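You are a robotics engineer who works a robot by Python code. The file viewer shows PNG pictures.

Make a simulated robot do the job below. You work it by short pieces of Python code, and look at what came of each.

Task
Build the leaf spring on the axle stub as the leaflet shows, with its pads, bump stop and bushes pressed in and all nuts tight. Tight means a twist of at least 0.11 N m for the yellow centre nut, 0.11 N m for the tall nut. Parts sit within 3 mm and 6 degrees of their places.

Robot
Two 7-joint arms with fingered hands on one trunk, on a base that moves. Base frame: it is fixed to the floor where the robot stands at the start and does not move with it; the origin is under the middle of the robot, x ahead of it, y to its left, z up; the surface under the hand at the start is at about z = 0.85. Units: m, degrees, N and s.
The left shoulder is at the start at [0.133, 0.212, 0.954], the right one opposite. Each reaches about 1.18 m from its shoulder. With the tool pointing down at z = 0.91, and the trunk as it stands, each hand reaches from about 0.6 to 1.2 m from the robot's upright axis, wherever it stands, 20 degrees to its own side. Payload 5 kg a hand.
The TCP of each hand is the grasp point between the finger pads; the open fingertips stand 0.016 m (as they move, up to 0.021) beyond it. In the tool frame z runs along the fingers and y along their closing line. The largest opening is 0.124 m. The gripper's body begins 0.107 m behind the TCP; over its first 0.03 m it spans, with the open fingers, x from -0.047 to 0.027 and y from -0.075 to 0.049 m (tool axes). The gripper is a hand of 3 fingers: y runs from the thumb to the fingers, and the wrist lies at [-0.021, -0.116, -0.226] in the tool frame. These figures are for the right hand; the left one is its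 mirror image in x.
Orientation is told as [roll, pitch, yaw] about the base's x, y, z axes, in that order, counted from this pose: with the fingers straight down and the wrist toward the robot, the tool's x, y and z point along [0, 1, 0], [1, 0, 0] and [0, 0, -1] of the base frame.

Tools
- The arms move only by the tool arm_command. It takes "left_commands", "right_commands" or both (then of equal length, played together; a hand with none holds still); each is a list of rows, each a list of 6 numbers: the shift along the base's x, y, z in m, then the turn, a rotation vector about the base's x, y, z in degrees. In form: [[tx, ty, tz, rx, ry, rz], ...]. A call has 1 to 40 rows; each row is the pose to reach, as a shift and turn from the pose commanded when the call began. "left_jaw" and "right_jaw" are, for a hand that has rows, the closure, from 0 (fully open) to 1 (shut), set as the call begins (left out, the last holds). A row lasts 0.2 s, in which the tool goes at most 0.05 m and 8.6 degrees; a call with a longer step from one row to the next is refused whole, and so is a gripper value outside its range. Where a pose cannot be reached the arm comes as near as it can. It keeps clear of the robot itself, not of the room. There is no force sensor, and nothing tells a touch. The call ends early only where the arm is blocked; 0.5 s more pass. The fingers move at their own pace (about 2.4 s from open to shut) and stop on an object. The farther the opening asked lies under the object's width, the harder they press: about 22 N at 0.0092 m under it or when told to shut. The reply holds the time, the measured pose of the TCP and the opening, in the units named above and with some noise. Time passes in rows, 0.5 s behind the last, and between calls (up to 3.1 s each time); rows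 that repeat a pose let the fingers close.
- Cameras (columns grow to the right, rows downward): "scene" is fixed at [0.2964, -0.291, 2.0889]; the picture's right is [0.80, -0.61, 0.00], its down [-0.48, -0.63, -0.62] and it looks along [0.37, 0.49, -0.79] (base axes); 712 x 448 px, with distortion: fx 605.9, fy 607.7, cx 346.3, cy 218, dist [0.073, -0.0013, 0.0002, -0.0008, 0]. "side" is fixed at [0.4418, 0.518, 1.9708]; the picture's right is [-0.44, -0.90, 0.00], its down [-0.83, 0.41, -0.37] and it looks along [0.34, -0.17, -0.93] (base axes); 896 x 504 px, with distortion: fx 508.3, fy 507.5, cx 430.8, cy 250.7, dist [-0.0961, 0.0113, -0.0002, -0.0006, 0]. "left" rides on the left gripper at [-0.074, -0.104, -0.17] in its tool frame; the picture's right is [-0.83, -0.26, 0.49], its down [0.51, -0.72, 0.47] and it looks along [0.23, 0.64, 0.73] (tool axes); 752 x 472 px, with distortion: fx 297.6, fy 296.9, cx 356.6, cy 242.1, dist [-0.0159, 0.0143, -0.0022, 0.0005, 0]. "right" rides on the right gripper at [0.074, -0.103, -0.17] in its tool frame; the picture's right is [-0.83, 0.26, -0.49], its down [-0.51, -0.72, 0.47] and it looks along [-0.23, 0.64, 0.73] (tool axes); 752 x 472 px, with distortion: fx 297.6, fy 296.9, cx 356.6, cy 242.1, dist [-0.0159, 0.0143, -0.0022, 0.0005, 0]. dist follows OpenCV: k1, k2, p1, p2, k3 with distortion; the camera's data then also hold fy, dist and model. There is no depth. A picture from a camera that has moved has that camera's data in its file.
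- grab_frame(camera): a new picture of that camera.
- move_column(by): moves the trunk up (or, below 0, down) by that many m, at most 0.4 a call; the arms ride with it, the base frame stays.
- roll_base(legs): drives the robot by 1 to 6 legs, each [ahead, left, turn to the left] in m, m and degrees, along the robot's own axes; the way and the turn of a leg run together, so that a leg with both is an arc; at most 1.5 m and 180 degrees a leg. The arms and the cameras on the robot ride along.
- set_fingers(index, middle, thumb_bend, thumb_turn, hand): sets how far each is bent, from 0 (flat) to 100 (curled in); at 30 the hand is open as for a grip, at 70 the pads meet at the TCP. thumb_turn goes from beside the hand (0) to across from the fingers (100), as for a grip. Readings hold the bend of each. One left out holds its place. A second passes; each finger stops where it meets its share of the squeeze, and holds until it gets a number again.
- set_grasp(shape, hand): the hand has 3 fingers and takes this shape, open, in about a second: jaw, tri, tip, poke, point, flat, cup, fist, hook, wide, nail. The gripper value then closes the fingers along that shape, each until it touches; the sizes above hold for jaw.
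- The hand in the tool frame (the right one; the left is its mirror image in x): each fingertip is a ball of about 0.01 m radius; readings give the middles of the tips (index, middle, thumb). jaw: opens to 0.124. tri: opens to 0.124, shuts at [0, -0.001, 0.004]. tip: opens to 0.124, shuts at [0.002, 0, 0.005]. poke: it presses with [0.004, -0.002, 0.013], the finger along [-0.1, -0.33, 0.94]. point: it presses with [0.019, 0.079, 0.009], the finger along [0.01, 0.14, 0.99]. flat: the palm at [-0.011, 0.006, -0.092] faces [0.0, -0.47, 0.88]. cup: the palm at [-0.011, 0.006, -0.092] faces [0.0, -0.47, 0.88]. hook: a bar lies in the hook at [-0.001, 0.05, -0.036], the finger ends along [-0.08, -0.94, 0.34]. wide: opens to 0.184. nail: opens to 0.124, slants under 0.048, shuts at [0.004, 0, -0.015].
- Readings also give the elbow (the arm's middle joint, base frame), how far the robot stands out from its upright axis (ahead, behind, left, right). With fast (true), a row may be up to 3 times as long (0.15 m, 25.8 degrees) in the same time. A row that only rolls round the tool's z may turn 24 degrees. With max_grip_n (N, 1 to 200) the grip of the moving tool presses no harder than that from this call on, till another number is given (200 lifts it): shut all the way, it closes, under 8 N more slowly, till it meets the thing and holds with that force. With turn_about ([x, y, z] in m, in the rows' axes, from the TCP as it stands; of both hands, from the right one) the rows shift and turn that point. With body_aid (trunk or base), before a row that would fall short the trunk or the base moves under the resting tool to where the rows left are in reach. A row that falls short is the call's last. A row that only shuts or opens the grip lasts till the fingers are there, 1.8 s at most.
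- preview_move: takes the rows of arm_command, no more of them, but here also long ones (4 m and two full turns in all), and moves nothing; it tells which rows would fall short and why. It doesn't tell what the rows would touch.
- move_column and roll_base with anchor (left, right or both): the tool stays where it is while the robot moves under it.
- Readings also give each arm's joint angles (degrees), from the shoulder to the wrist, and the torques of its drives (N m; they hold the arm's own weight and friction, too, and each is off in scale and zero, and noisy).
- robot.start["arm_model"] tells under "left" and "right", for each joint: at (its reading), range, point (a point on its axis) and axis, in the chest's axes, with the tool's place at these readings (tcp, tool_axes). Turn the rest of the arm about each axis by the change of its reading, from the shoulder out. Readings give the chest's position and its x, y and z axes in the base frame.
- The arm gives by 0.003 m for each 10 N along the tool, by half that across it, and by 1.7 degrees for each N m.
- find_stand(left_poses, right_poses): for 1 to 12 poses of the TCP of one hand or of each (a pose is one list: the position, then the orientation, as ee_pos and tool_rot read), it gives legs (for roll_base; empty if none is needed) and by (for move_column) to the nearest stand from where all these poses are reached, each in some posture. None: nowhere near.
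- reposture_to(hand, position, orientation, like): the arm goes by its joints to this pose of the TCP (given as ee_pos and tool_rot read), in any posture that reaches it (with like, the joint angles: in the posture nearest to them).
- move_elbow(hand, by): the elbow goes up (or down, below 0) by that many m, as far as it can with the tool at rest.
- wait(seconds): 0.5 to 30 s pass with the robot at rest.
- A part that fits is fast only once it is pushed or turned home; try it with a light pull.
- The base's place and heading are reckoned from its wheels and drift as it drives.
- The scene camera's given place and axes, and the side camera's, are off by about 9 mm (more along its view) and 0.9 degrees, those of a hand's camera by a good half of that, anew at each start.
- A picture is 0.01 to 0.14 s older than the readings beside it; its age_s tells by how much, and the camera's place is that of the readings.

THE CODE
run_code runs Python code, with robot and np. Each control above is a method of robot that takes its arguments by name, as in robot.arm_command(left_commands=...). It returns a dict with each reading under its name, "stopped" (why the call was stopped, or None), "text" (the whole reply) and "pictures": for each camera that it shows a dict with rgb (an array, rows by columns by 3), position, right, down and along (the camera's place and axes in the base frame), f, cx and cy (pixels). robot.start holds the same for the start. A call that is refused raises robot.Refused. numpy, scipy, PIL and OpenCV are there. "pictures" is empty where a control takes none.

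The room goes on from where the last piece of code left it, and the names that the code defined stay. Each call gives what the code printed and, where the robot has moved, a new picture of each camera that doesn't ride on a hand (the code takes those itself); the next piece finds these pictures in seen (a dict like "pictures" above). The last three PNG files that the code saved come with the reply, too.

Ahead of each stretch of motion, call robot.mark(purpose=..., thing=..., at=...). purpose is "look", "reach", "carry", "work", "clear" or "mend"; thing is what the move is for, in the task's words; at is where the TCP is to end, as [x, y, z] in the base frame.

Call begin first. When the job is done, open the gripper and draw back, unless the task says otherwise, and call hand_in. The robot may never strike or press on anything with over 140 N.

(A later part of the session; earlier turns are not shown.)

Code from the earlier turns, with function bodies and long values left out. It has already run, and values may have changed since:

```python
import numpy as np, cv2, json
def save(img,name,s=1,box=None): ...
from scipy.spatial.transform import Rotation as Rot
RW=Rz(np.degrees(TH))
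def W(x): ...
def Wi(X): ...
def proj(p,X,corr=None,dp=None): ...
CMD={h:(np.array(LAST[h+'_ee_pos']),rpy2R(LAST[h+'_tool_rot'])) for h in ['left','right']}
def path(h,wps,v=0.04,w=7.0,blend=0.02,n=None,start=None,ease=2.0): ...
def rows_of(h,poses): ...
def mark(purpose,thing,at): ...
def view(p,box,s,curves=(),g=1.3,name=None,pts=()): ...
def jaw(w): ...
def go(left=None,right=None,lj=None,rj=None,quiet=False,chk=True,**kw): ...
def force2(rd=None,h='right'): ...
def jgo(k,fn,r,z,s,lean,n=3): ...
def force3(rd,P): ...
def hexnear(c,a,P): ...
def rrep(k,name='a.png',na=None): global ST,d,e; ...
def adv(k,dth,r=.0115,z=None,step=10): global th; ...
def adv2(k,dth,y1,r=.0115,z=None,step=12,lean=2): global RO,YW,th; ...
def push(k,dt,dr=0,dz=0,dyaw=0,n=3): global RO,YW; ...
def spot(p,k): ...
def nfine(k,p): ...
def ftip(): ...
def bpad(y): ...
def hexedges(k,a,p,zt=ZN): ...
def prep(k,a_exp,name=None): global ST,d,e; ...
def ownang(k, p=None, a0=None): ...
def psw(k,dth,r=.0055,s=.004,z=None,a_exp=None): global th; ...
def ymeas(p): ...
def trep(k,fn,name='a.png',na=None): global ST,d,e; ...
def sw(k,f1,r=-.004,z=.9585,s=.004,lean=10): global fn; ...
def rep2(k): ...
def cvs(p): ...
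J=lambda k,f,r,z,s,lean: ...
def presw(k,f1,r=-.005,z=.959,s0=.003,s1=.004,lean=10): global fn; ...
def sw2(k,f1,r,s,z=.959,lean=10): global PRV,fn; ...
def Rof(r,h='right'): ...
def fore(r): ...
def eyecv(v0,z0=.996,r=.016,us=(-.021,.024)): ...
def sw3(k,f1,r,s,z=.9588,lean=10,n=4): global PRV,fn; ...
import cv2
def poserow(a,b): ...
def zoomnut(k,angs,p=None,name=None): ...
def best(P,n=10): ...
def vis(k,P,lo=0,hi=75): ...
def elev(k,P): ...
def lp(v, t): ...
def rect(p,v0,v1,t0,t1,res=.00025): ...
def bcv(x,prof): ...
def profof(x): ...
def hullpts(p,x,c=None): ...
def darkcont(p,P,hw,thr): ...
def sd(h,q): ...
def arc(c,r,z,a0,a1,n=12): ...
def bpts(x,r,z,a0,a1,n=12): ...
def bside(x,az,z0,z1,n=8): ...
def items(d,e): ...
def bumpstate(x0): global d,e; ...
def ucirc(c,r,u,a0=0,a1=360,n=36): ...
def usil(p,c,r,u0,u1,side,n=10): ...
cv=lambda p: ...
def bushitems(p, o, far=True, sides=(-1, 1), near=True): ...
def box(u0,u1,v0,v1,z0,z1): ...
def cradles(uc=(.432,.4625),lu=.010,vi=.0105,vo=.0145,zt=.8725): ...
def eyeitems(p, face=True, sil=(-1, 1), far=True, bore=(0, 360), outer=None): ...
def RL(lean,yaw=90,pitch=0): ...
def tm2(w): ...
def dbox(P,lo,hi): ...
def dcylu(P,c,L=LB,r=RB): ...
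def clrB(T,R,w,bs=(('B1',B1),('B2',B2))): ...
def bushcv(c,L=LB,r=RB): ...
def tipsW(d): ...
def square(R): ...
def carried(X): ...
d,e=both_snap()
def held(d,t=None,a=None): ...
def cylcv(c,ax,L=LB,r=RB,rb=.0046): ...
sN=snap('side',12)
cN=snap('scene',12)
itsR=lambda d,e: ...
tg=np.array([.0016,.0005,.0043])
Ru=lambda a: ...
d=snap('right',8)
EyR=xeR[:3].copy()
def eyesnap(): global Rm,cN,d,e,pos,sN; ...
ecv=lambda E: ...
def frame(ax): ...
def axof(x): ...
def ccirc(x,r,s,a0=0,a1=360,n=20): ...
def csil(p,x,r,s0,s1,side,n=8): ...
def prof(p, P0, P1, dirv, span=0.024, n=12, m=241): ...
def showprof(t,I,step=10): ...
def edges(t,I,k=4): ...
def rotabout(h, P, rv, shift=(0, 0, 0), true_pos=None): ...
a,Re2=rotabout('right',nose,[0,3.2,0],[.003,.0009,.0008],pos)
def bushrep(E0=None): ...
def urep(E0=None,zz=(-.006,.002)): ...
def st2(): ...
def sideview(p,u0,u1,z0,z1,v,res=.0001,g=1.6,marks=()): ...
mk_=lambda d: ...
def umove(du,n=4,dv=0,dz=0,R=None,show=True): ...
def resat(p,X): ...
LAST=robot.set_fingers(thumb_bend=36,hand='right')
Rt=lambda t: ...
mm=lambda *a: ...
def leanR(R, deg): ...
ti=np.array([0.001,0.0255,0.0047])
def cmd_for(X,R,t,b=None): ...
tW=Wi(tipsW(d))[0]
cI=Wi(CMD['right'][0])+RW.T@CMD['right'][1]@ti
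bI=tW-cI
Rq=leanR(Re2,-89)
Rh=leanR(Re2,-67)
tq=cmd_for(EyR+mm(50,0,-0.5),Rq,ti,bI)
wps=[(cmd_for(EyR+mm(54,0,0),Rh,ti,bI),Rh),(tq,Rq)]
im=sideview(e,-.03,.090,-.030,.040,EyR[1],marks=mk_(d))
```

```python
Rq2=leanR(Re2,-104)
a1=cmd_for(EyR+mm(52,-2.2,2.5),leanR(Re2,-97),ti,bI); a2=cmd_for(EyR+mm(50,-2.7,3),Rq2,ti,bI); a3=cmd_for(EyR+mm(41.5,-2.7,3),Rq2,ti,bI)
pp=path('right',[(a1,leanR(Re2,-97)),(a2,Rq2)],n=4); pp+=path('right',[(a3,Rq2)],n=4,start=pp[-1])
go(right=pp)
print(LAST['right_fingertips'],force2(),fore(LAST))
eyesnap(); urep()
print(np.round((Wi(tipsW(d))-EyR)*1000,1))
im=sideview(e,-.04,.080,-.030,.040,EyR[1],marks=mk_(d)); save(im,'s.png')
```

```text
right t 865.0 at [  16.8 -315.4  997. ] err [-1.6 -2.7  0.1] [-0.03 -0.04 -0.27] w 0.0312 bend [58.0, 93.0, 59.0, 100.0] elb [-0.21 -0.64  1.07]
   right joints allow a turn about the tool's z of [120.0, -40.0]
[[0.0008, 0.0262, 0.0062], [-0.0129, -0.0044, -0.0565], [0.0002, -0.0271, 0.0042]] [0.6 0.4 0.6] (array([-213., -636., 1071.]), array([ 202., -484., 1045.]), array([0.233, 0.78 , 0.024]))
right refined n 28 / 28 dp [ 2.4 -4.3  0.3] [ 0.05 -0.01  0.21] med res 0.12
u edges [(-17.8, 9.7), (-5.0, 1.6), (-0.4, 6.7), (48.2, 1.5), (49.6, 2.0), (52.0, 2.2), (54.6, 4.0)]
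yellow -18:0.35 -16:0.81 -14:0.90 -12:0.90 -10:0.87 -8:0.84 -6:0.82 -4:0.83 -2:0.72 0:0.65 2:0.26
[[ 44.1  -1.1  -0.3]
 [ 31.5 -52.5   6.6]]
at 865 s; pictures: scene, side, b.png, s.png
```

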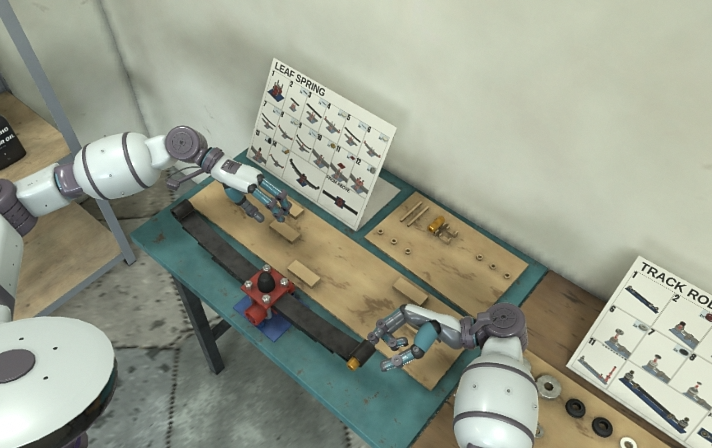

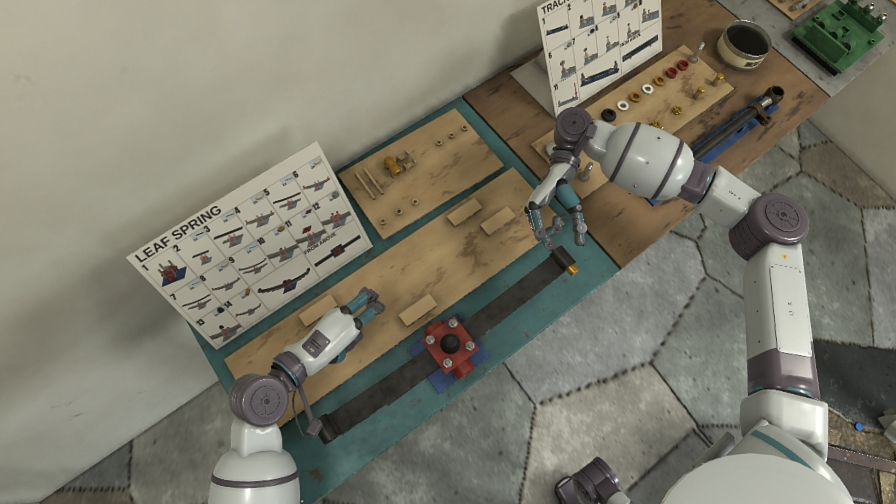

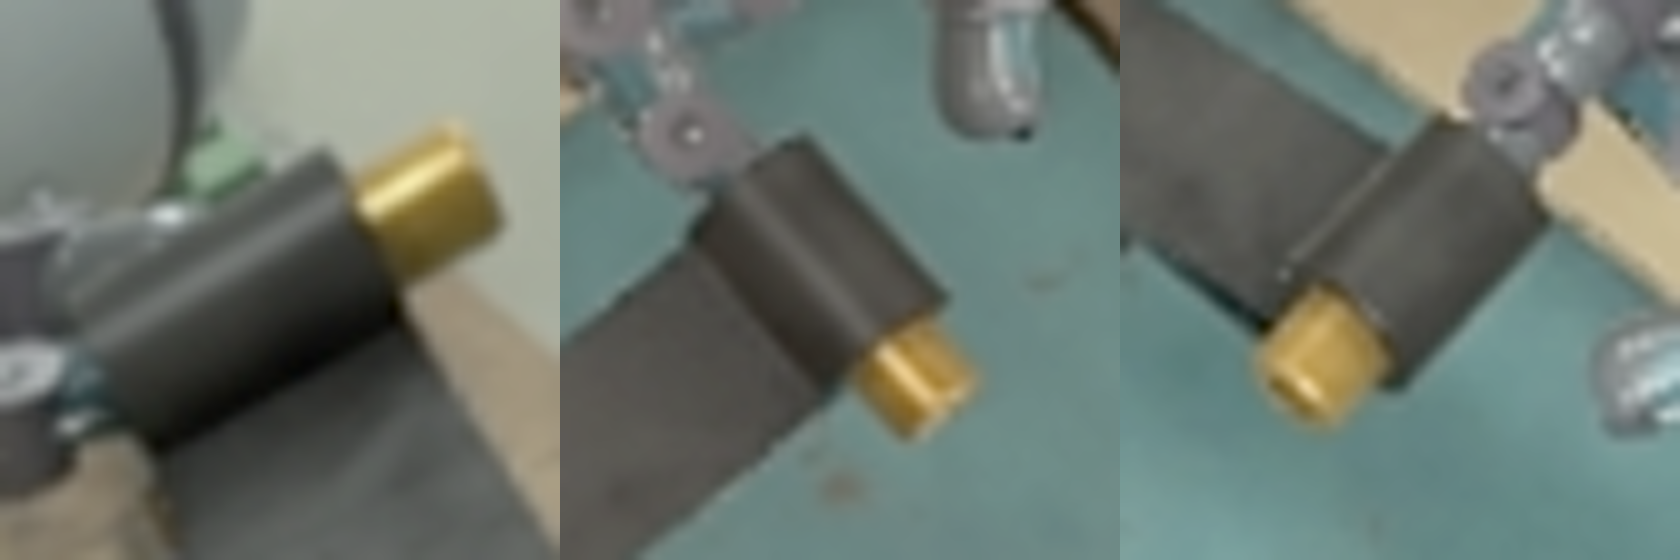

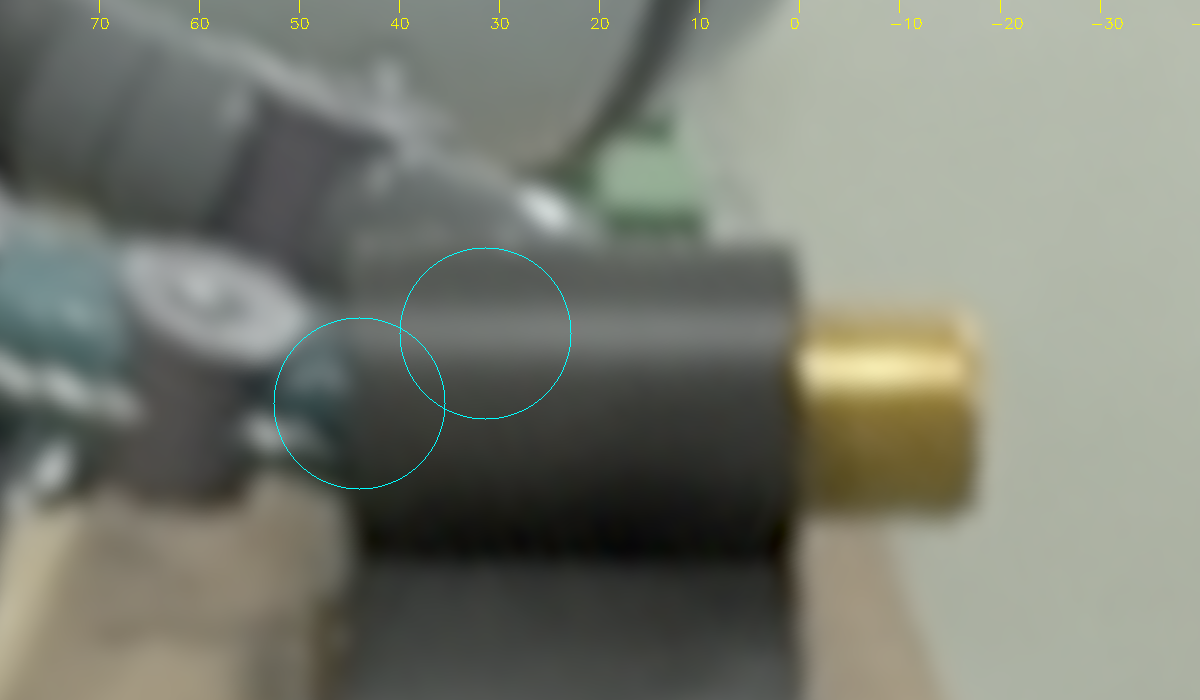

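```python
c0=Wi(CMD['right'][0]); Rc=CMD['right'][1]
end=EyR+mm(-7,7.9,4.0)
mark('mend','right bush',tuple(end))
pp=path('right',[(c0+mm(-3.5,0,0),Rc)],n=2); pp+=[pp[-1]]
def bw(u,v,z,a): R=leanR(Re2,a); return (cmd_for(EyR+mm(u,v,z),R,ti,bI),R)
pp+=path('right',[(c0+mm(21,0,0),Rc)],n=3,start=pp[-1])
pp+=path('right',[bw(68,2,25,-86),bw(45,12,48,-55),bw(5,22,46,-25),(EyR+mm(-10,7.9,23),leanR(Re2,-6)),(end,Re2)],start=pp[-1],w=7.0,blend=0.01)
print(len(pp))
go(right=pp)
print(LAST['right_fingertips'],force2(),fore(LAST))
eyesnap(); urep()
tw=Wi(tipsW(d)); print(np.round((tw-EyR)*1000,1), np.round((tw.mean(0)-EyR)*1000,1))
c=proj(d,W(np.array([EyR])))[0]
view(d,(c[0]-80,c[1]-60,c[0]+60,c[1]+60),8,g=1.8,name='a.png')
```

```text
23
right t 870.1 at [ -30.2 -288.5  995.9] err [ 0.2 -4.5 -0.3] [ 0.19 -0.05 -0.01] w 0.0327 bend [58.0, 93.0, 59.0, 100.0] elb [-0.45 -0.75  1.11]
   right joints allow a turn about the tool's z of [30.0, -170.0]
[[0.0007, 0.0254, 0.0043], [-0.0129, -0.0044, -0.0565], [0.0002, -0.0271, 0.0042]] [0.2 0.3 0.4] (array([-449., -748., 1110.]), array([-121., -457., 1164.]), array([ 0.241,  1.   , -0.021]))
right refined n 69 / 69 dp [-0.6 -5.4 -0.8] [0.02 0.09 0.18] med res 0.15
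u edges [(-22.0, 11.9), (-16.4, 1.6), (-4.8, 1.4), (-4.4, 1.4), (-1.2, 2.0), (5.4, 3.9), (45.2, 11.1)]
yellow -20:0.56 -18:0.60 44:0.33 46:0.28 48:0.31 50:0.35 52:0.34 54:0.34 56:0.34 58:0.34 60:0.33
[[ -6.6  24.9   6.7]
 [ -9.6 -25.1  -8.8]] [-8.1 -0.1 -1.1]
at 870 s; pictures: scene, side, b.png, a.png
```

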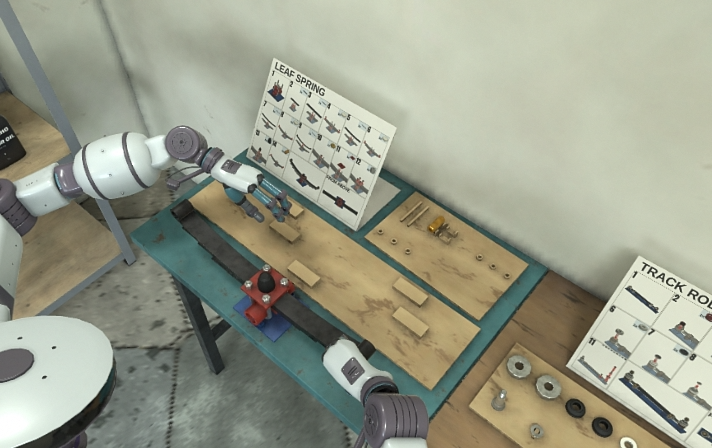

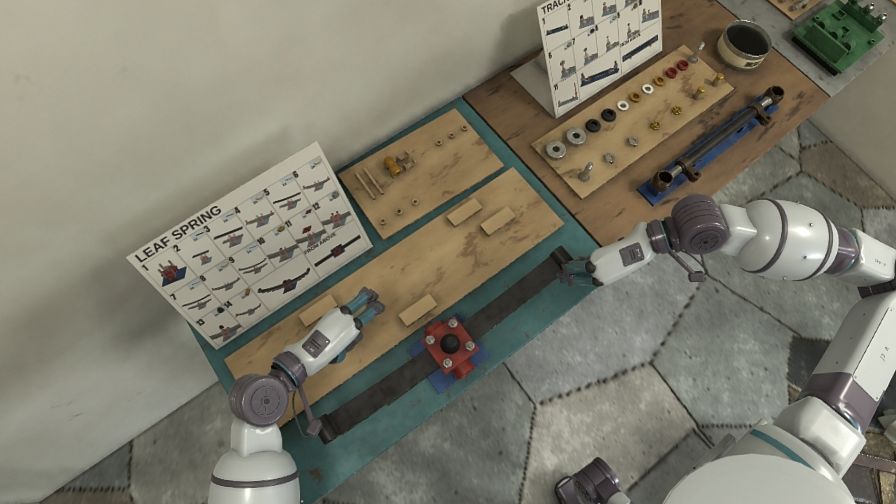

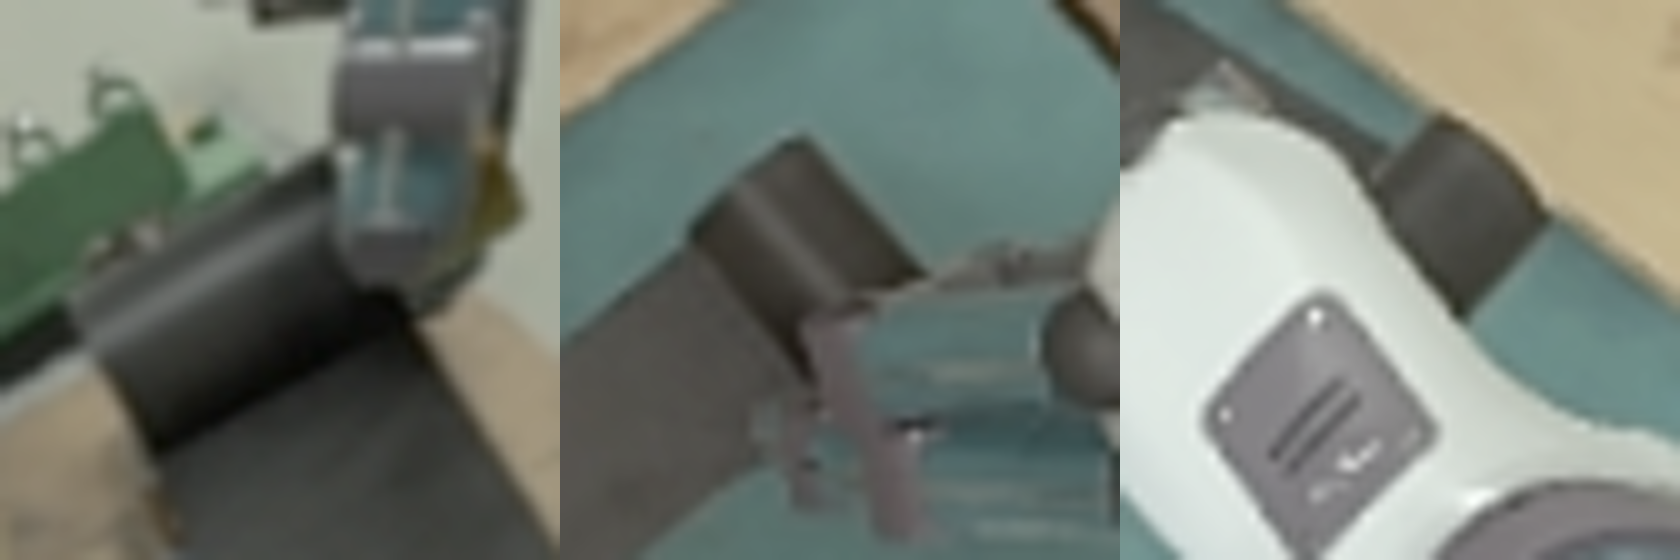

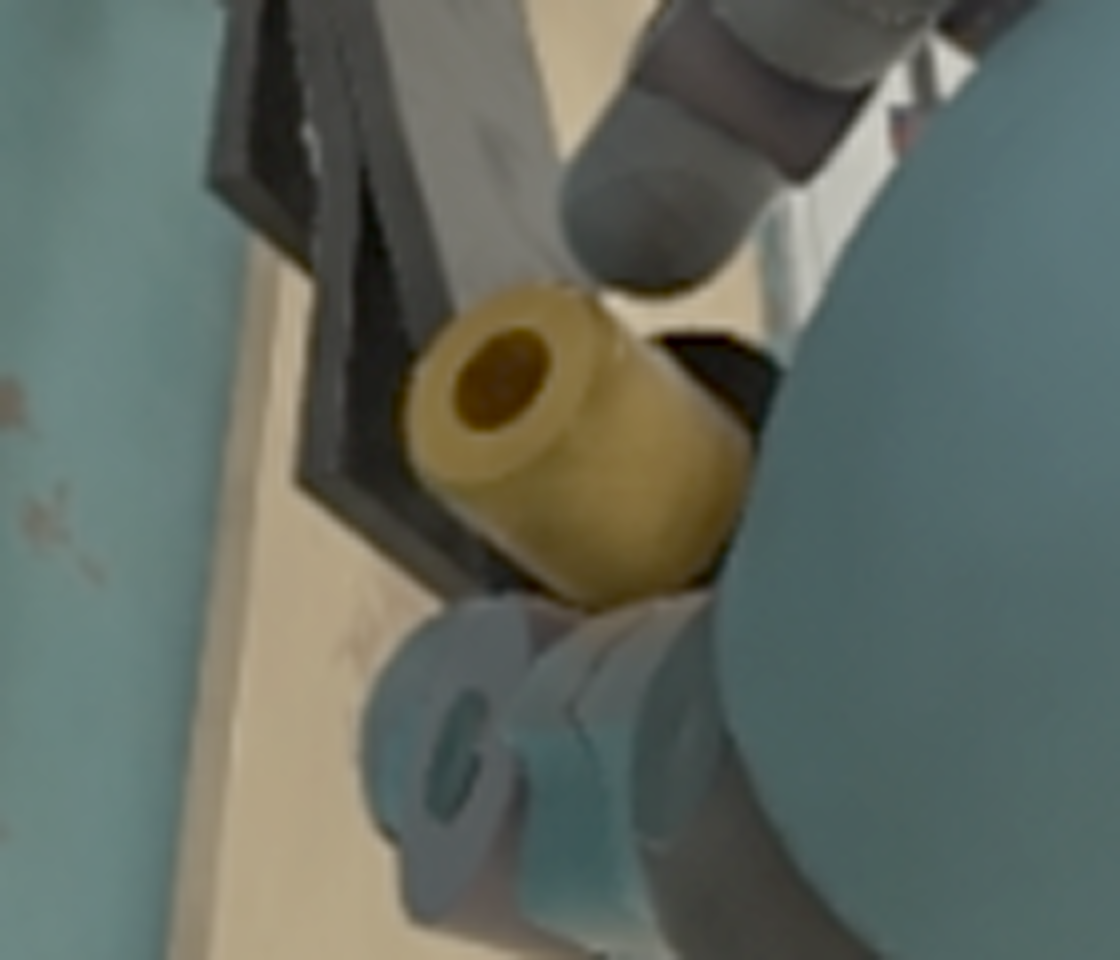

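```python
c0=Wi(CMD['right'][0])
go(right=path('right',[(c0+mm(-3.2,0,0.3),Re2)],n=2))
go(right=[CMD['right']]*3,rj=jaw(.008),max_grip_n=200)
ft=np.array(LAST['right_fingertips']); print(ft,np.linalg.norm(ft[0]-ft[2]),force2())
eyesnap(); urep()
tw=Wi(tipsW(d)); print(np.round((tw-EyR)*1000,1), np.round((tw.mean(0)-EyR)*1000,1))
DW0=d; EW0=e
c=proj(d,W(np.array([EyR])))[0]
view(d,(c[0]-80,c[1]-60,c[0]+60,c[1]+60),8,g=1.8,name='a.png')
```

```text
right t 870.7 at [ -35.  -288.7  995.8] err [-1.4 -4.7 -0.7] [ 0.19 -0.05 -0.01] w 0.0327 bend [58.0, 93.0, 59.0, 100.0] elb [-0.45 -0.75  1.11]
   right joints allow a turn about the tool's z of [30.0, -170.0]
right t 872.8 at [ -34.8 -288.8  995.8] err [-1.2 -4.8 -0.7] [ 0.19 -0.05 -0.01] w 0.0171 bend [66.0, 100.0, 64.0, 100.0] elb [-0.46 -0.75  1.11]
   right joints allow a turn about the tool's z of [30.0, -170.0]
[[ 0.003   0.0147  0.0043]
 [-0.0131 -0.0038 -0.0695]
 [ 0.0007 -0.0189  0.0027]] 0.03371661311579204 [0.2 0.3 1.3]
right refined n 67 / 67 dp [-2.5 -5.2 -0.3] [0.02 0.05 0.17] med res 0.13
u edges [(-22.2, 8.6), (-17.6, 1.1), (-17.0, 1.2), (-16.6, 1.2), (-7.8, 2.1), (-0.8, 5.3), (45.4, 11.4)]
yellow 44:0.34 46:0.29 48:0.31 50:0.34 52:0.34 54:0.34 56:0.34 58:0.33 60:0.33
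[[-13.4  14.8   2.8]
 [-14.3 -18.   -5. ]] [-13.9  -1.6  -1.1]
at 873 s; pictures: scene, side, b.png, a.png
```

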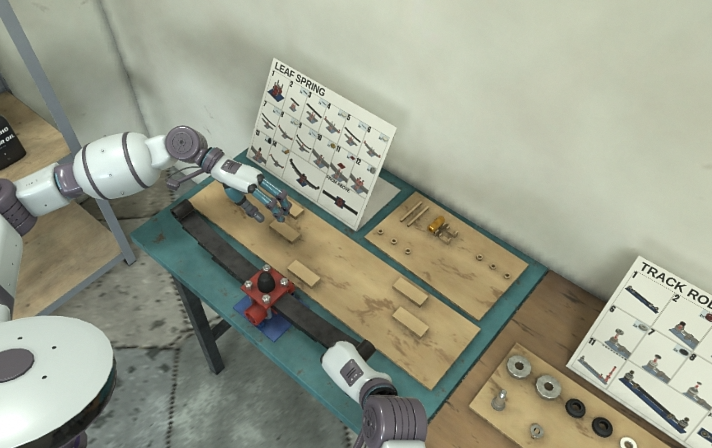

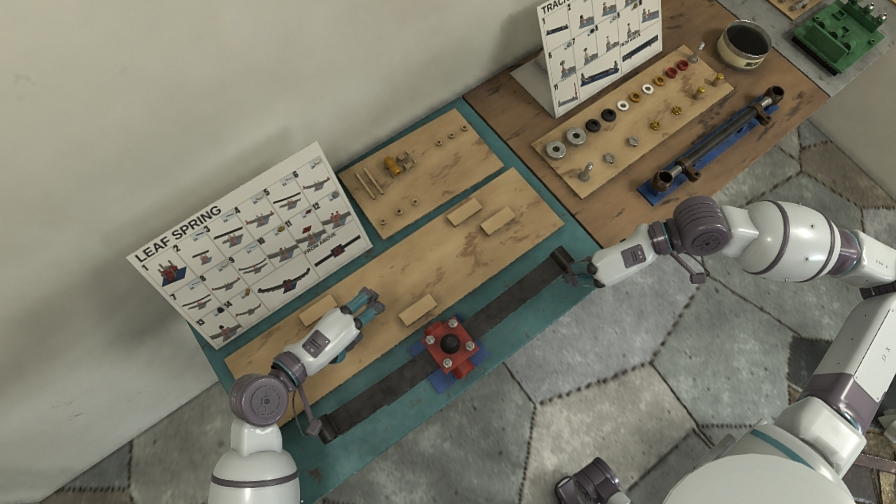

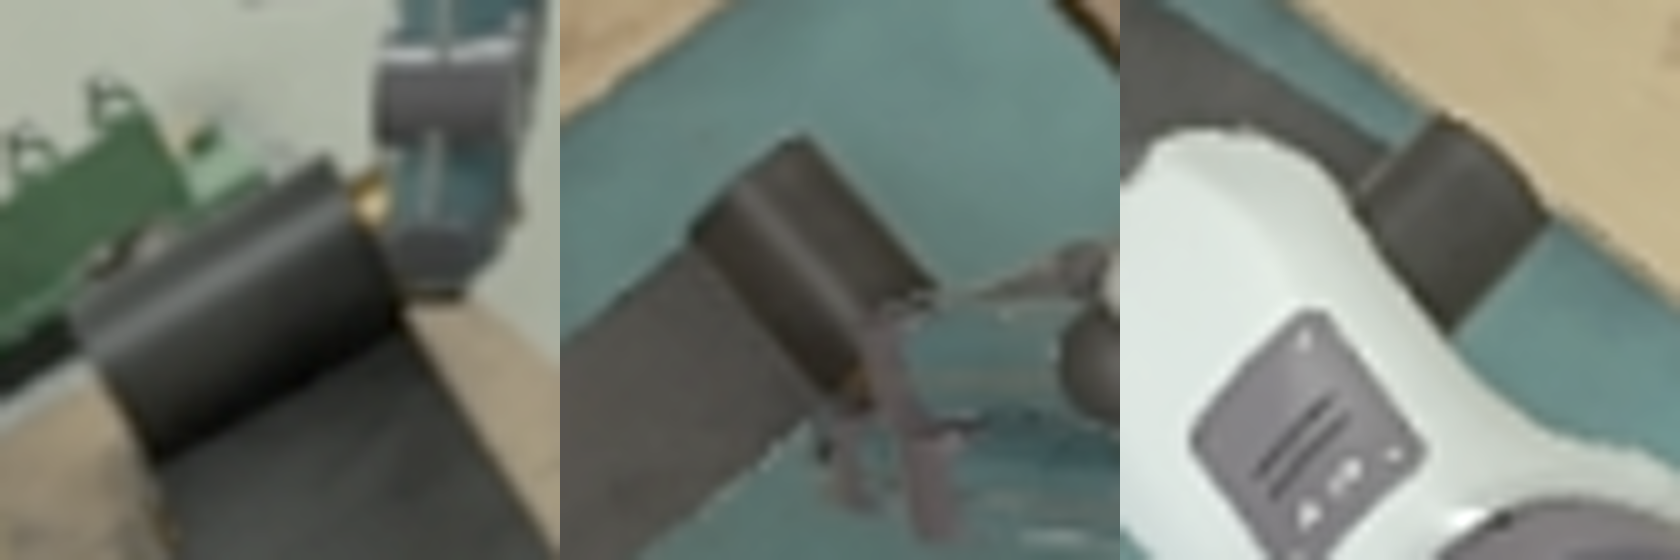

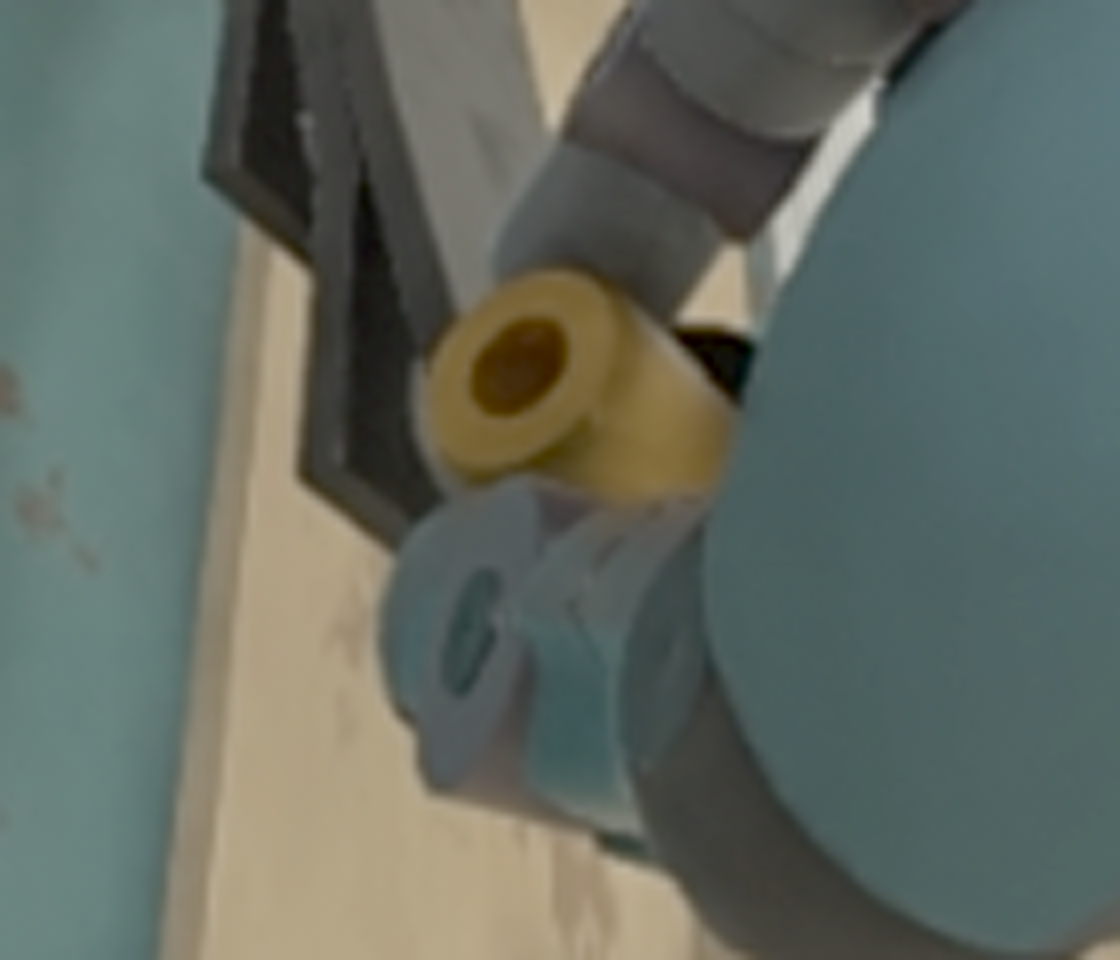

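```python
c0=Wi(CMD['right'][0]); CW0=c0.copy()
mark('mend','right bush',tuple(c0+mm(-38,0,0)))
go(right=path('right',[(c0+mm(-23,0,0),Re2)],n=6))
ft=np.array(LAST['right_fingertips']); print(ft,np.linalg.norm(ft[0]-ft[2]),force2())
eyesnap(); urep()
tw=Wi(tipsW(d)); print(np.round((tw-EyR)*1000,1), np.round((tw.mean(0)-EyR)*1000,1))
im=sideview(e,-.07,.050,-.030,.040,EyR[1],marks=mk_(d)); save(im,'s.png')
view(d,(c[0]-80,c[1]-60,c[0]+60,c[1]+60),8,g=1.8,name='a.png')
```

```text
right t 874.2 at [ -58.9 -287.   996.9] err [-2.3 -3.   0.4] [ 0.19 -0.05 -0.11] w 0.017 bend [66.0, 100.0, 64.0, 100.0] elb [-0.47 -0.75  1.11]
   right joints allow a turn about the tool's z of [30.0, -170.0]
[[ 0.003   0.0147  0.0043]
 [-0.0131 -0.0038 -0.0695]
 [ 0.0007 -0.0189  0.0027]] 0.03371661311579204 [-0.2  0.4  1.7]
right refined n 54 / 54 dp [-1.5 -4.4 -1.2] [-0.02  0.09  0.16] med res 0.14
u edges [(-47.0, 9.7), (-33.2, 2.1), (-32.8, 2.1), (-31.8, 1.9), (-1.4, 4.2), (-0.8, 4.2), (45.0, 11.6)]
yellow -26:0.56 -24:0.90 -22:0.95 -20:0.97 -18:0.97 -16:0.97 -14:0.98 -12:0.98 -10:1.00 -8:0.98 -6:0.94 -4:0.96 -2:0.80 0:0.58 44:0.32 46:0.28 48:0.32 50:0.35 52:0.34 54:0.34 56:0.34 58:0.34 60:0.33
[[-37.7  15.5   3.8]
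 [-38.6 -17.3  -4. ]] [-38.1  -0.9  -0.1]
at 874 s; pictures: scene, side, b.png, s.png, a.png
```

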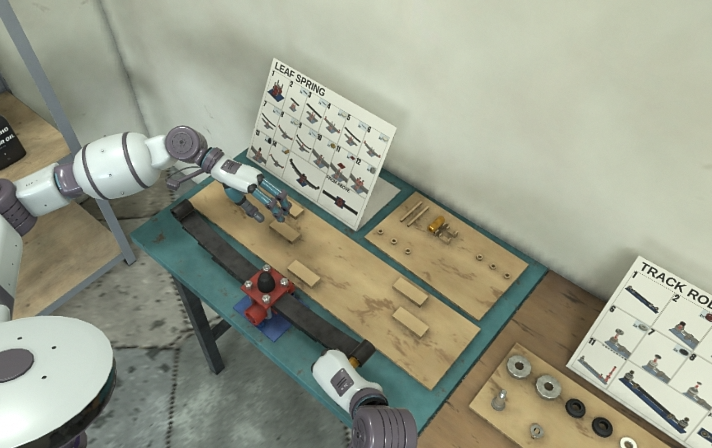

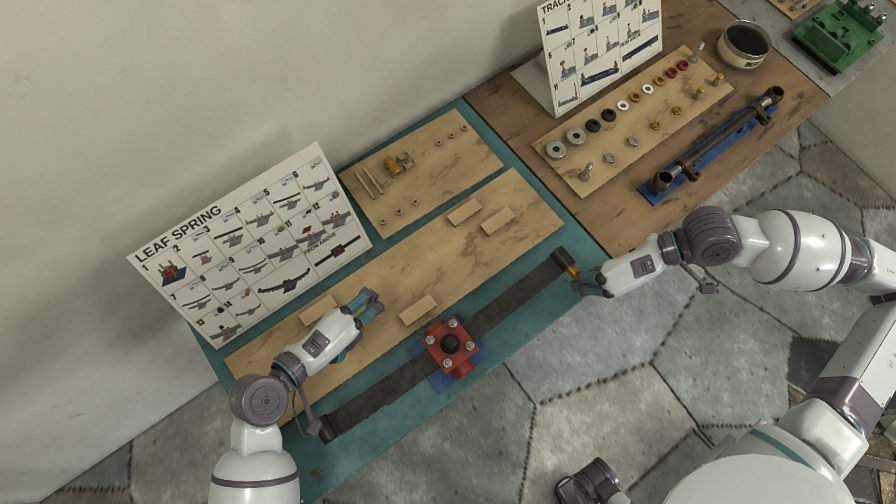

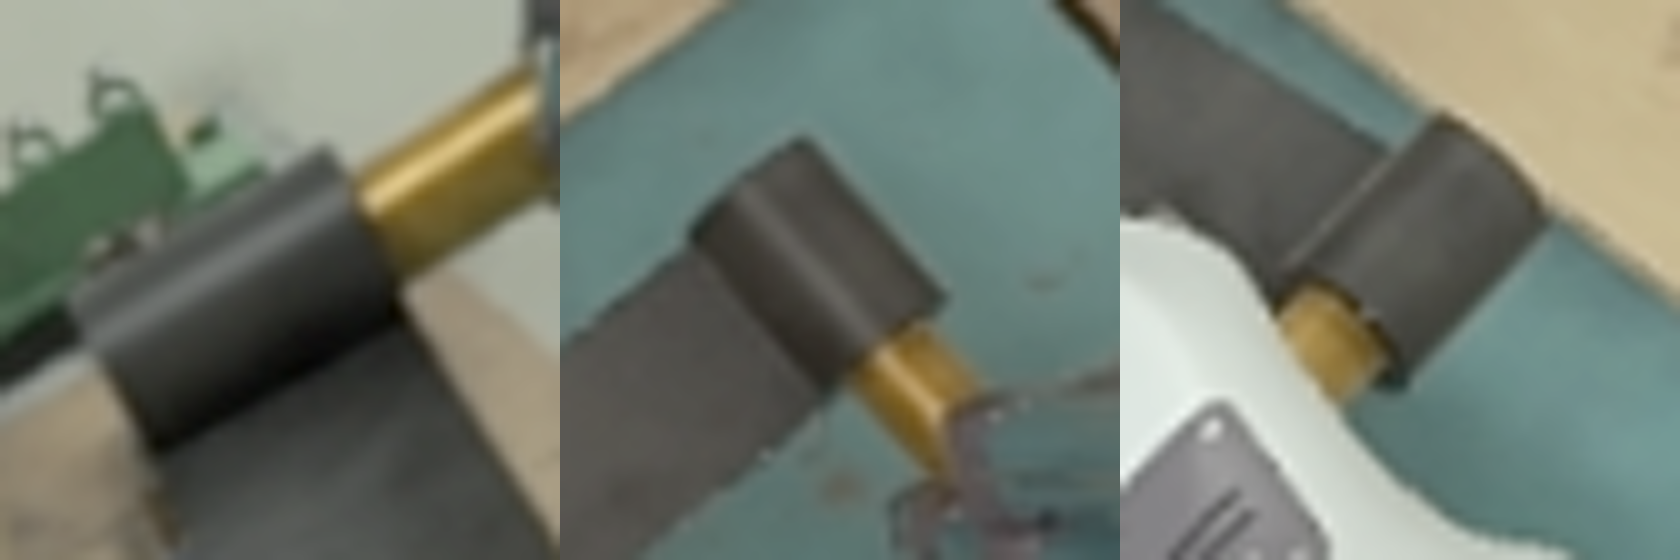

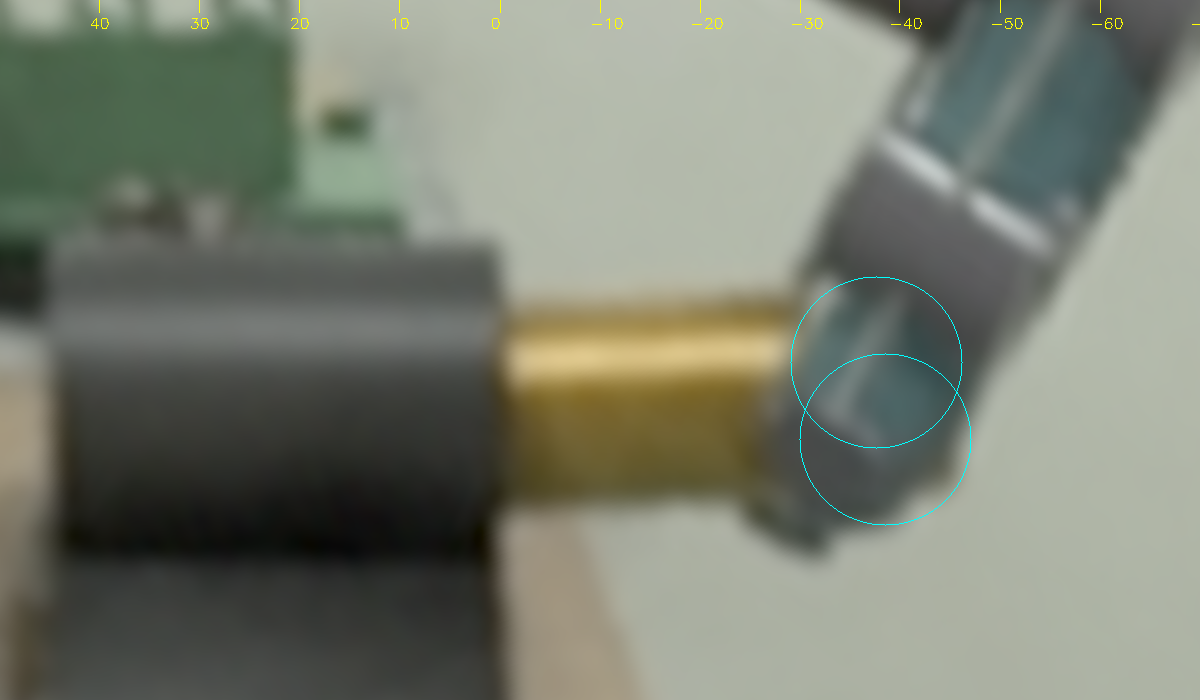

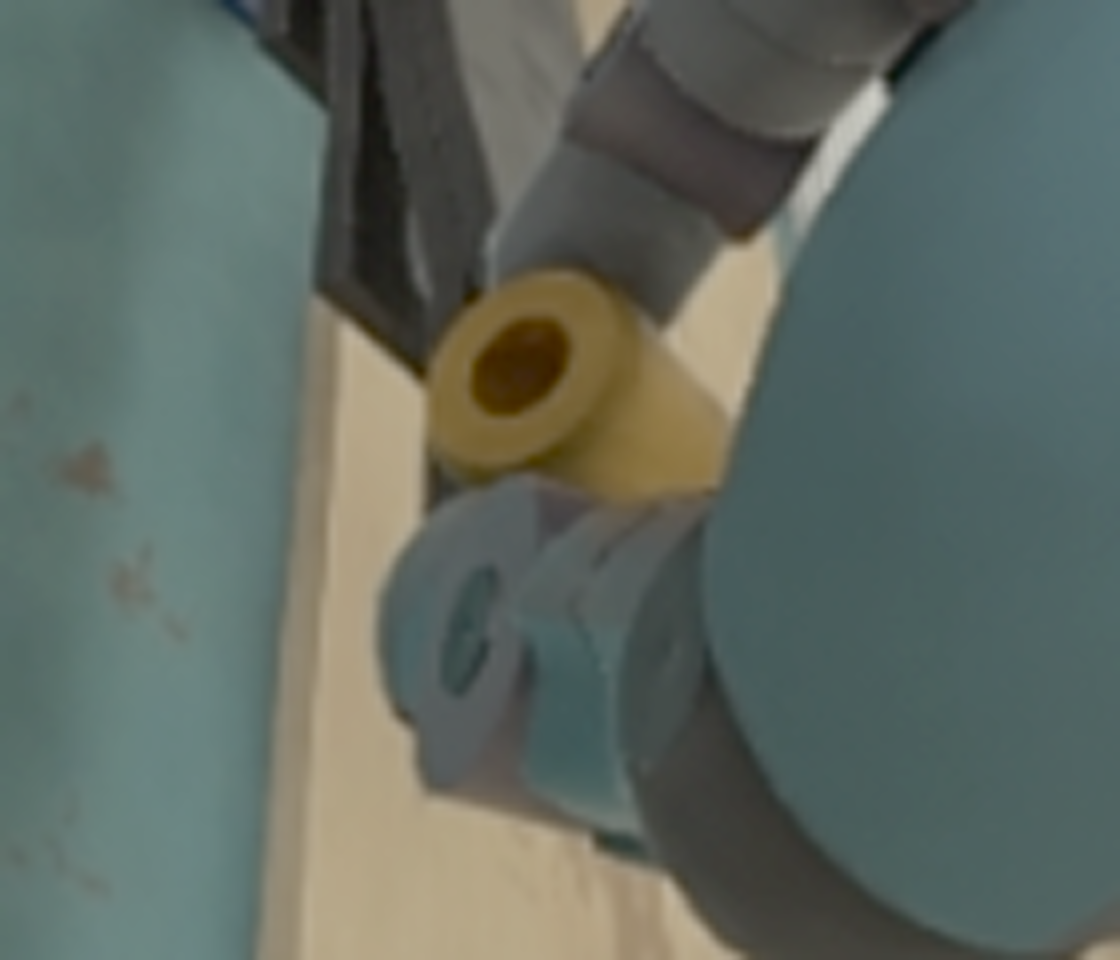

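```python
from scipy.ndimage import map_coordinates as mc, gaussian_filter1d as gf1
def silfit(p,E,us,r,win=0.003,c0=(0,0)):
    """for each u: offsets of both silhouette edges along n (in v-z plane)"""
    out=[]; C=Wi(np.array(p['position'])); img=p['rgb'].astype(float)
    for u in us:
        X=E+np.array([u,c0[0],c0[1]]); w=X-C; w[0]=0; w/=np.linalg.norm(w); n=np.array([0,-w[2],w[1]])
        if (abs(n[2])>abs(n[1]) and n[2]<0) or (abs(n[1])>=abs(n[2]) and n[1]<0): n=-n
        ee=[]
        for sg in (1,-1):
            t=np.arange(-win,win+1e-6,0.0001)+sg*r
            I=0
            for du in (-0.0015,0,0.0015):
                uv=proj(p,W(X+np.outer(t,n)+[du,0,0])); I=I+np.stack([mc(img[...,k],[uv[:,1],uv[:,0]],order=3,prefilter=True) for k in range(3)],1) if False else I+np.stack([cv2.remap(img[...,k].astype(np.float32),uv[None,:,0].astype(np.float32),uv[None,:,1].astype(np.float32),cv2.INTER_CUBIC)[0] for k in range(3)],1)
            g=np.linalg.norm(gf1(I/3,3,axis=0,order=1),axis=1); k=np.argmax(g); m=g>0.6*g[k]
            ee.append((t[m]*g[m]).sum()/g[m].sum())
        out.append((u,ee[0],ee[1],n))
    return out
def silrep(p,E,us,r,nm='',**k):
    o=silfit(p,E,us,r,**k); U=np.array([x[0] for x in o]); M=np.array([(x[1]+x[2])/2 for x in o]); Dm=np.array([x[1]-x[2] for x in o])
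    a=np.polyfit(U,M,1) if len(U)>1 else [0,M[0]]
    print(nm,'n',np.round(o[0][3],2),'mid',np.round(M*1000,2),'dia',np.round(Dm*1000,1),'at0 %.2f slope %.2f deg'%(a[1]*1000,np.degrees(a[0])))
    return a
ub=np.arange(-22,-3,3)/1000
silrep(e,EyR,ub,.0106,'left bush'); silrep(sN,EyR,ub,.0106,'side bush'); silrep(cN,EyR,ub[2:],.0106,'scene bush')
ue=np.arange(5,42,6)/1000
silrep(sN,EyR,ue,.0162,'side eye'); silrep(cN,EyR,ue,.0162,'scene eye')
print([np.round(x[1]*1000,2) for x in silfit(e,EyR,ue,.0162)],[np.round(x[1]*1000,2) for x in silfit(sN,EyR,ue,.0162)],[np.round(x[2]*1000,2) for x in silfit(sN,EyR,ue,.0162)])
silrep(EW0,EyR,[-0.003],.0106,'left bush before')
```

```text
left bush n [-0.   -0.14  0.99] mid [ 0.02 -0.03 -0.21 -0.48 -0.55 -0.57 -0.67] dia [21.  20.4 20.3 20.4 20.6 20.6 20.8] at0 -0.90 slope -2.39 deg
side bush n [ 0.    0.91 -0.41] mid [1.31 2.09 1.85 1.93 1.99 2.06 1.93] dia [22.4 21.2 21.7 21.6 21.5 21.4 21.5] at0 2.18 slope 1.32 deg
scene bush n [0.   0.96 0.29] mid [0.14 1.06 1.78 2.25 2.15] dia [18.9 19.9 20.5 21.4 21.4] at0 3.22 slope 9.98 deg
side eye n [ 0.    0.91 -0.41] mid [1.97 2.1  2.01 1.98 1.94 1.75 1.84] dia [32.3 32.5 32.5 32.7 32.5 32.1 32.4] at0 2.10 slope -0.39 deg
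scene eye n [0.   0.96 0.29] mid [1.67 1.55 1.48 1.45 1.39 1.69 1.75] dia [31.7 31.7 31.7 31.7 31.6 32.2 32.1] at0 1.51 slope 0.15 deg
[np.float64(15.67), np.float64(18.46), np.float64(18.52), np.float64(15.25), np.float64(15.72), np.float64(17.1), np.float64(15.74)] [np.float64(18.1), np.float64(18.37), np.float64(18.28), np.float64(18.33), np.float64(18.19), np.float64(17.83), np.float64(18.06)] [np.float64(-14.16), np.float64(-14.17), np.float64(-14.26), np.float64(-14.36), np.float64(-14.32), np.float64(-14.32), np.float64(-14.38)]
left bush before n [-0.   -0.14  0.99] mid [-1.55] dia [23.1] at0 -1.55 slope 0.00 deg
at 874 s; pictures: none, as the robot has not moved
```

```python
def about(R2,shift,t=tg):
    c0=Wi(CMD['right'][0]); Rc=CMD['right'][1]
    return (c0+RW.T@(Rc-R2)@t+shift,R2)
def yawR(R,deg): return RW@Rot.from_rotvec([0,0,np.radians(deg)]).as_matrix()@RW.T@R
R3=yawR(leanR(Re2,4),1.0)
go(right=path('right',[about(R3,mm(-0.5,-0.5,-1.2))],n=3))
ft=np.array(LAST['right_fingertips']); print(np.linalg.norm(ft[0]-ft[2]),force2())
eyesnap()
tw=Wi(tipsW(d)); print(np.round((tw.mean(0)-EyR)*1000,1))
silrep(e,EyR,ub,.0106,'left bush'); silrep(sN,EyR,ub[1:],.0106,'side bush');silrep(sN,EyR,ue,.0162,'side eye')
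print([round(float(x[1])*1000,2) for x in silfit(e,EyR,ue,.0162,win=.002)])
im=sideview(e,-.07,.050,-.030,.040,EyR[1],marks=mk_(d)); save(im,'s.png')
```

```text
right t 875.1 at [ -59.  -288.   994.1] err [-1.6 -3.5 -1.1] [-0.04 -0.05 -0.07] w 0.017 bend [66.0, 100.0, 64.0, 100.0] elb [-0.49 -0.75  1.12]
   right joints allow a turn about the tool's z of [20.0, -170.0]
0.03371661311579204 [-0.1  0.3  2. ]
right refined n 45 / 45 dp [-2.3 -5.2 -1.4] [0.07 0.08 0.11] med res 0.11
[-38.8  -1.8  -2.4]
left bush n [-0.   -0.14  0.99] mid [-1.34 -1.19 -1.2  -1.16 -1.08 -0.93 -0.9 ] dia [20.8 20.6 20.6 20.6 20.7 20.7 20.5] at0 -0.81 slope 1.34 deg
side bush n [ 0.    0.91 -0.41] mid [1.95 1.97 2.04 2.06 2.04 1.43] dia [21.5 21.6 21.6 21.5 21.5 21. ] at0 1.66 slope -1.29 deg
side eye n [ 0.    0.91 -0.41] mid [1.96 2.1  1.98 1.94 1.84 1.75 1.84] dia [32.3 32.5 32.6 32.7 32.4 32.2 32.4] at0 2.08 slope -0.42 deg
[15.74, 16.14, 16.73, 16.1, 15.85, 16.92, 16.85]
at 875 s; pictures: scene, side, s.png
```

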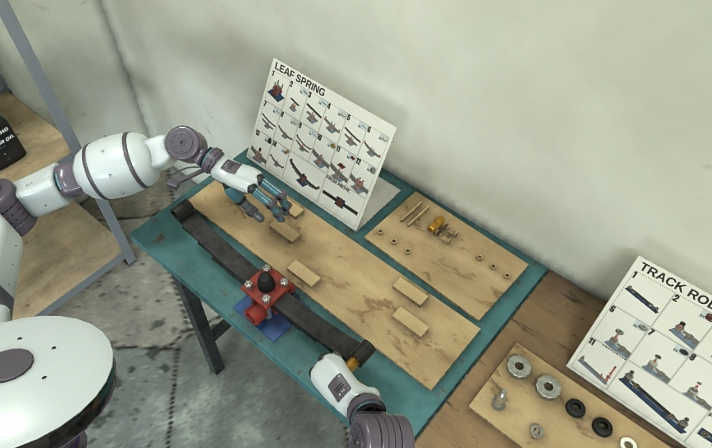

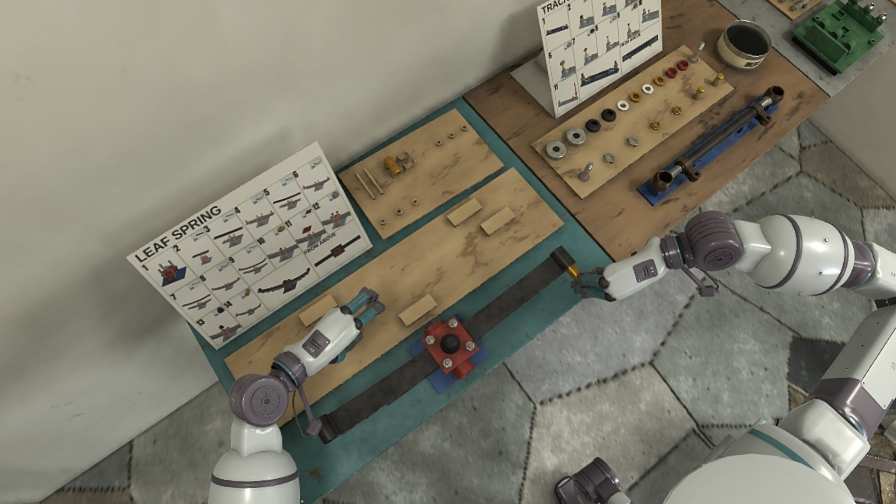

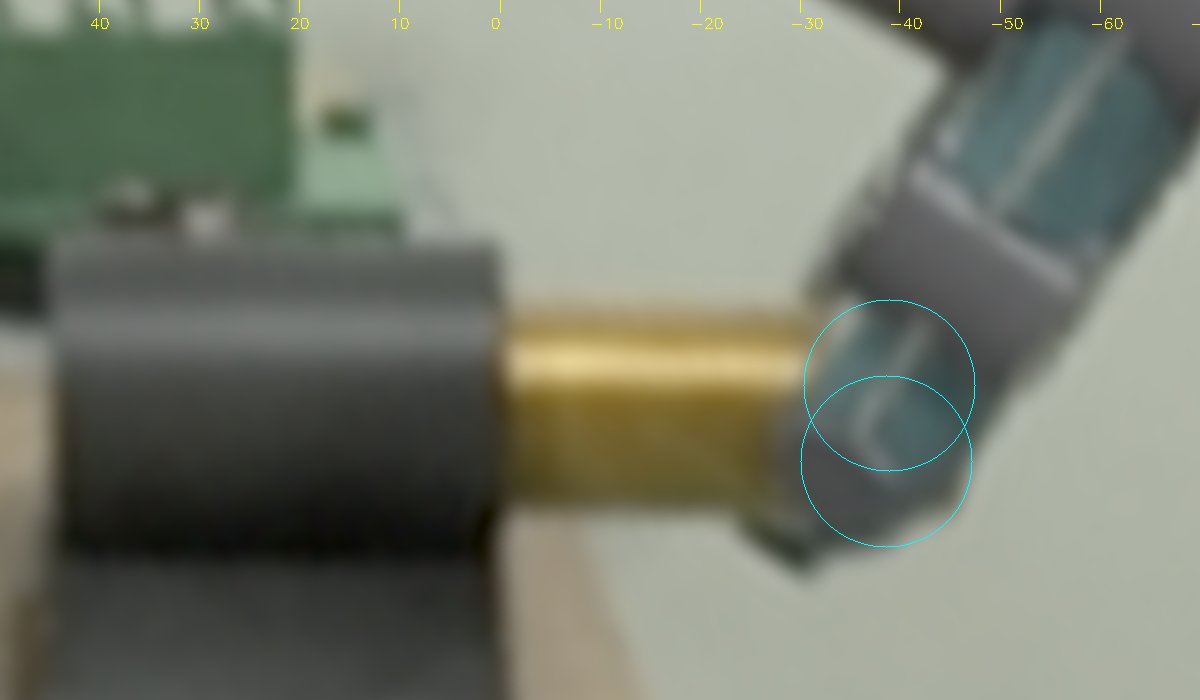

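```python
go(right=path('right',[about(R3,mm(0,0,1.6))],n=2))
ft=np.array(LAST['right_fingertips']); print(np.linalg.norm(ft[0]-ft[2]),force2())
eyesnap()
tw=Wi(tipsW(d)); print(np.round((tw.mean(0)-EyR)*1000,1))
silrep(e,EyR,ub,.0106,'left bush'); silrep(sN,EyR,ub[1:],.0106,'side bush');silrep(sN,EyR,ue,.0162,'side eye')
print([round(float(x[1])*1000,2) for x in silfit(e,EyR,ue,.0162,win=.002)])
im=sideview(e,-.07,.050,-.030,.040,EyR[1],marks=mk_(d)); save(im,'s.png')
```

```text
right t 875.8 at [ -60.1 -286.7  996.6] err [-2.8 -2.2 -0.2] [-0.04 -0.05 -0.07] w 0.0161 bend [66.0, 100.0, 64.0, 100.0] elb [-0.49 -0.75  1.12]
   right joints allow a turn about the tool's z of [20.0, -170.0]
0.03326559784522142 [0.8 0.5 1.3]
right refined n 46 / 46 dp [-1.6 -5.5 -0.7] [-0.05  0.04  0.16] med res 0.09
[-39.   -0.8  -0.7]
left bush n [-0.   -0.14  0.99] mid [-0.18 -0.23 -0.36 -0.42 -0.48 -0.48 -0.52] dia [20.7 20.3 20.1 20.5 20.6 20.7 20.5] at0 -0.64 slope -1.13 deg
side bush n [ 0.    0.91 -0.41] mid [1.95 2.02 2.   2.02 2.04 1.51] dia [21.3 21.4 21.6 21.5 21.5 21.2] at0 1.69 slope -1.15 deg
side eye n [ 0.    0.91 -0.41] mid [2.01 2.1  1.99 1.98 1.93 1.75 1.84] dia [32.3 32.5 32.6 32.7 32.5 32.2 32.4] at0 2.12 slope -0.43 deg
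[15.7, 16.55, 16.88, 15.86, 15.43, 16.85, 16.4]
at 876 s; pictures: scene, side, s.png
```

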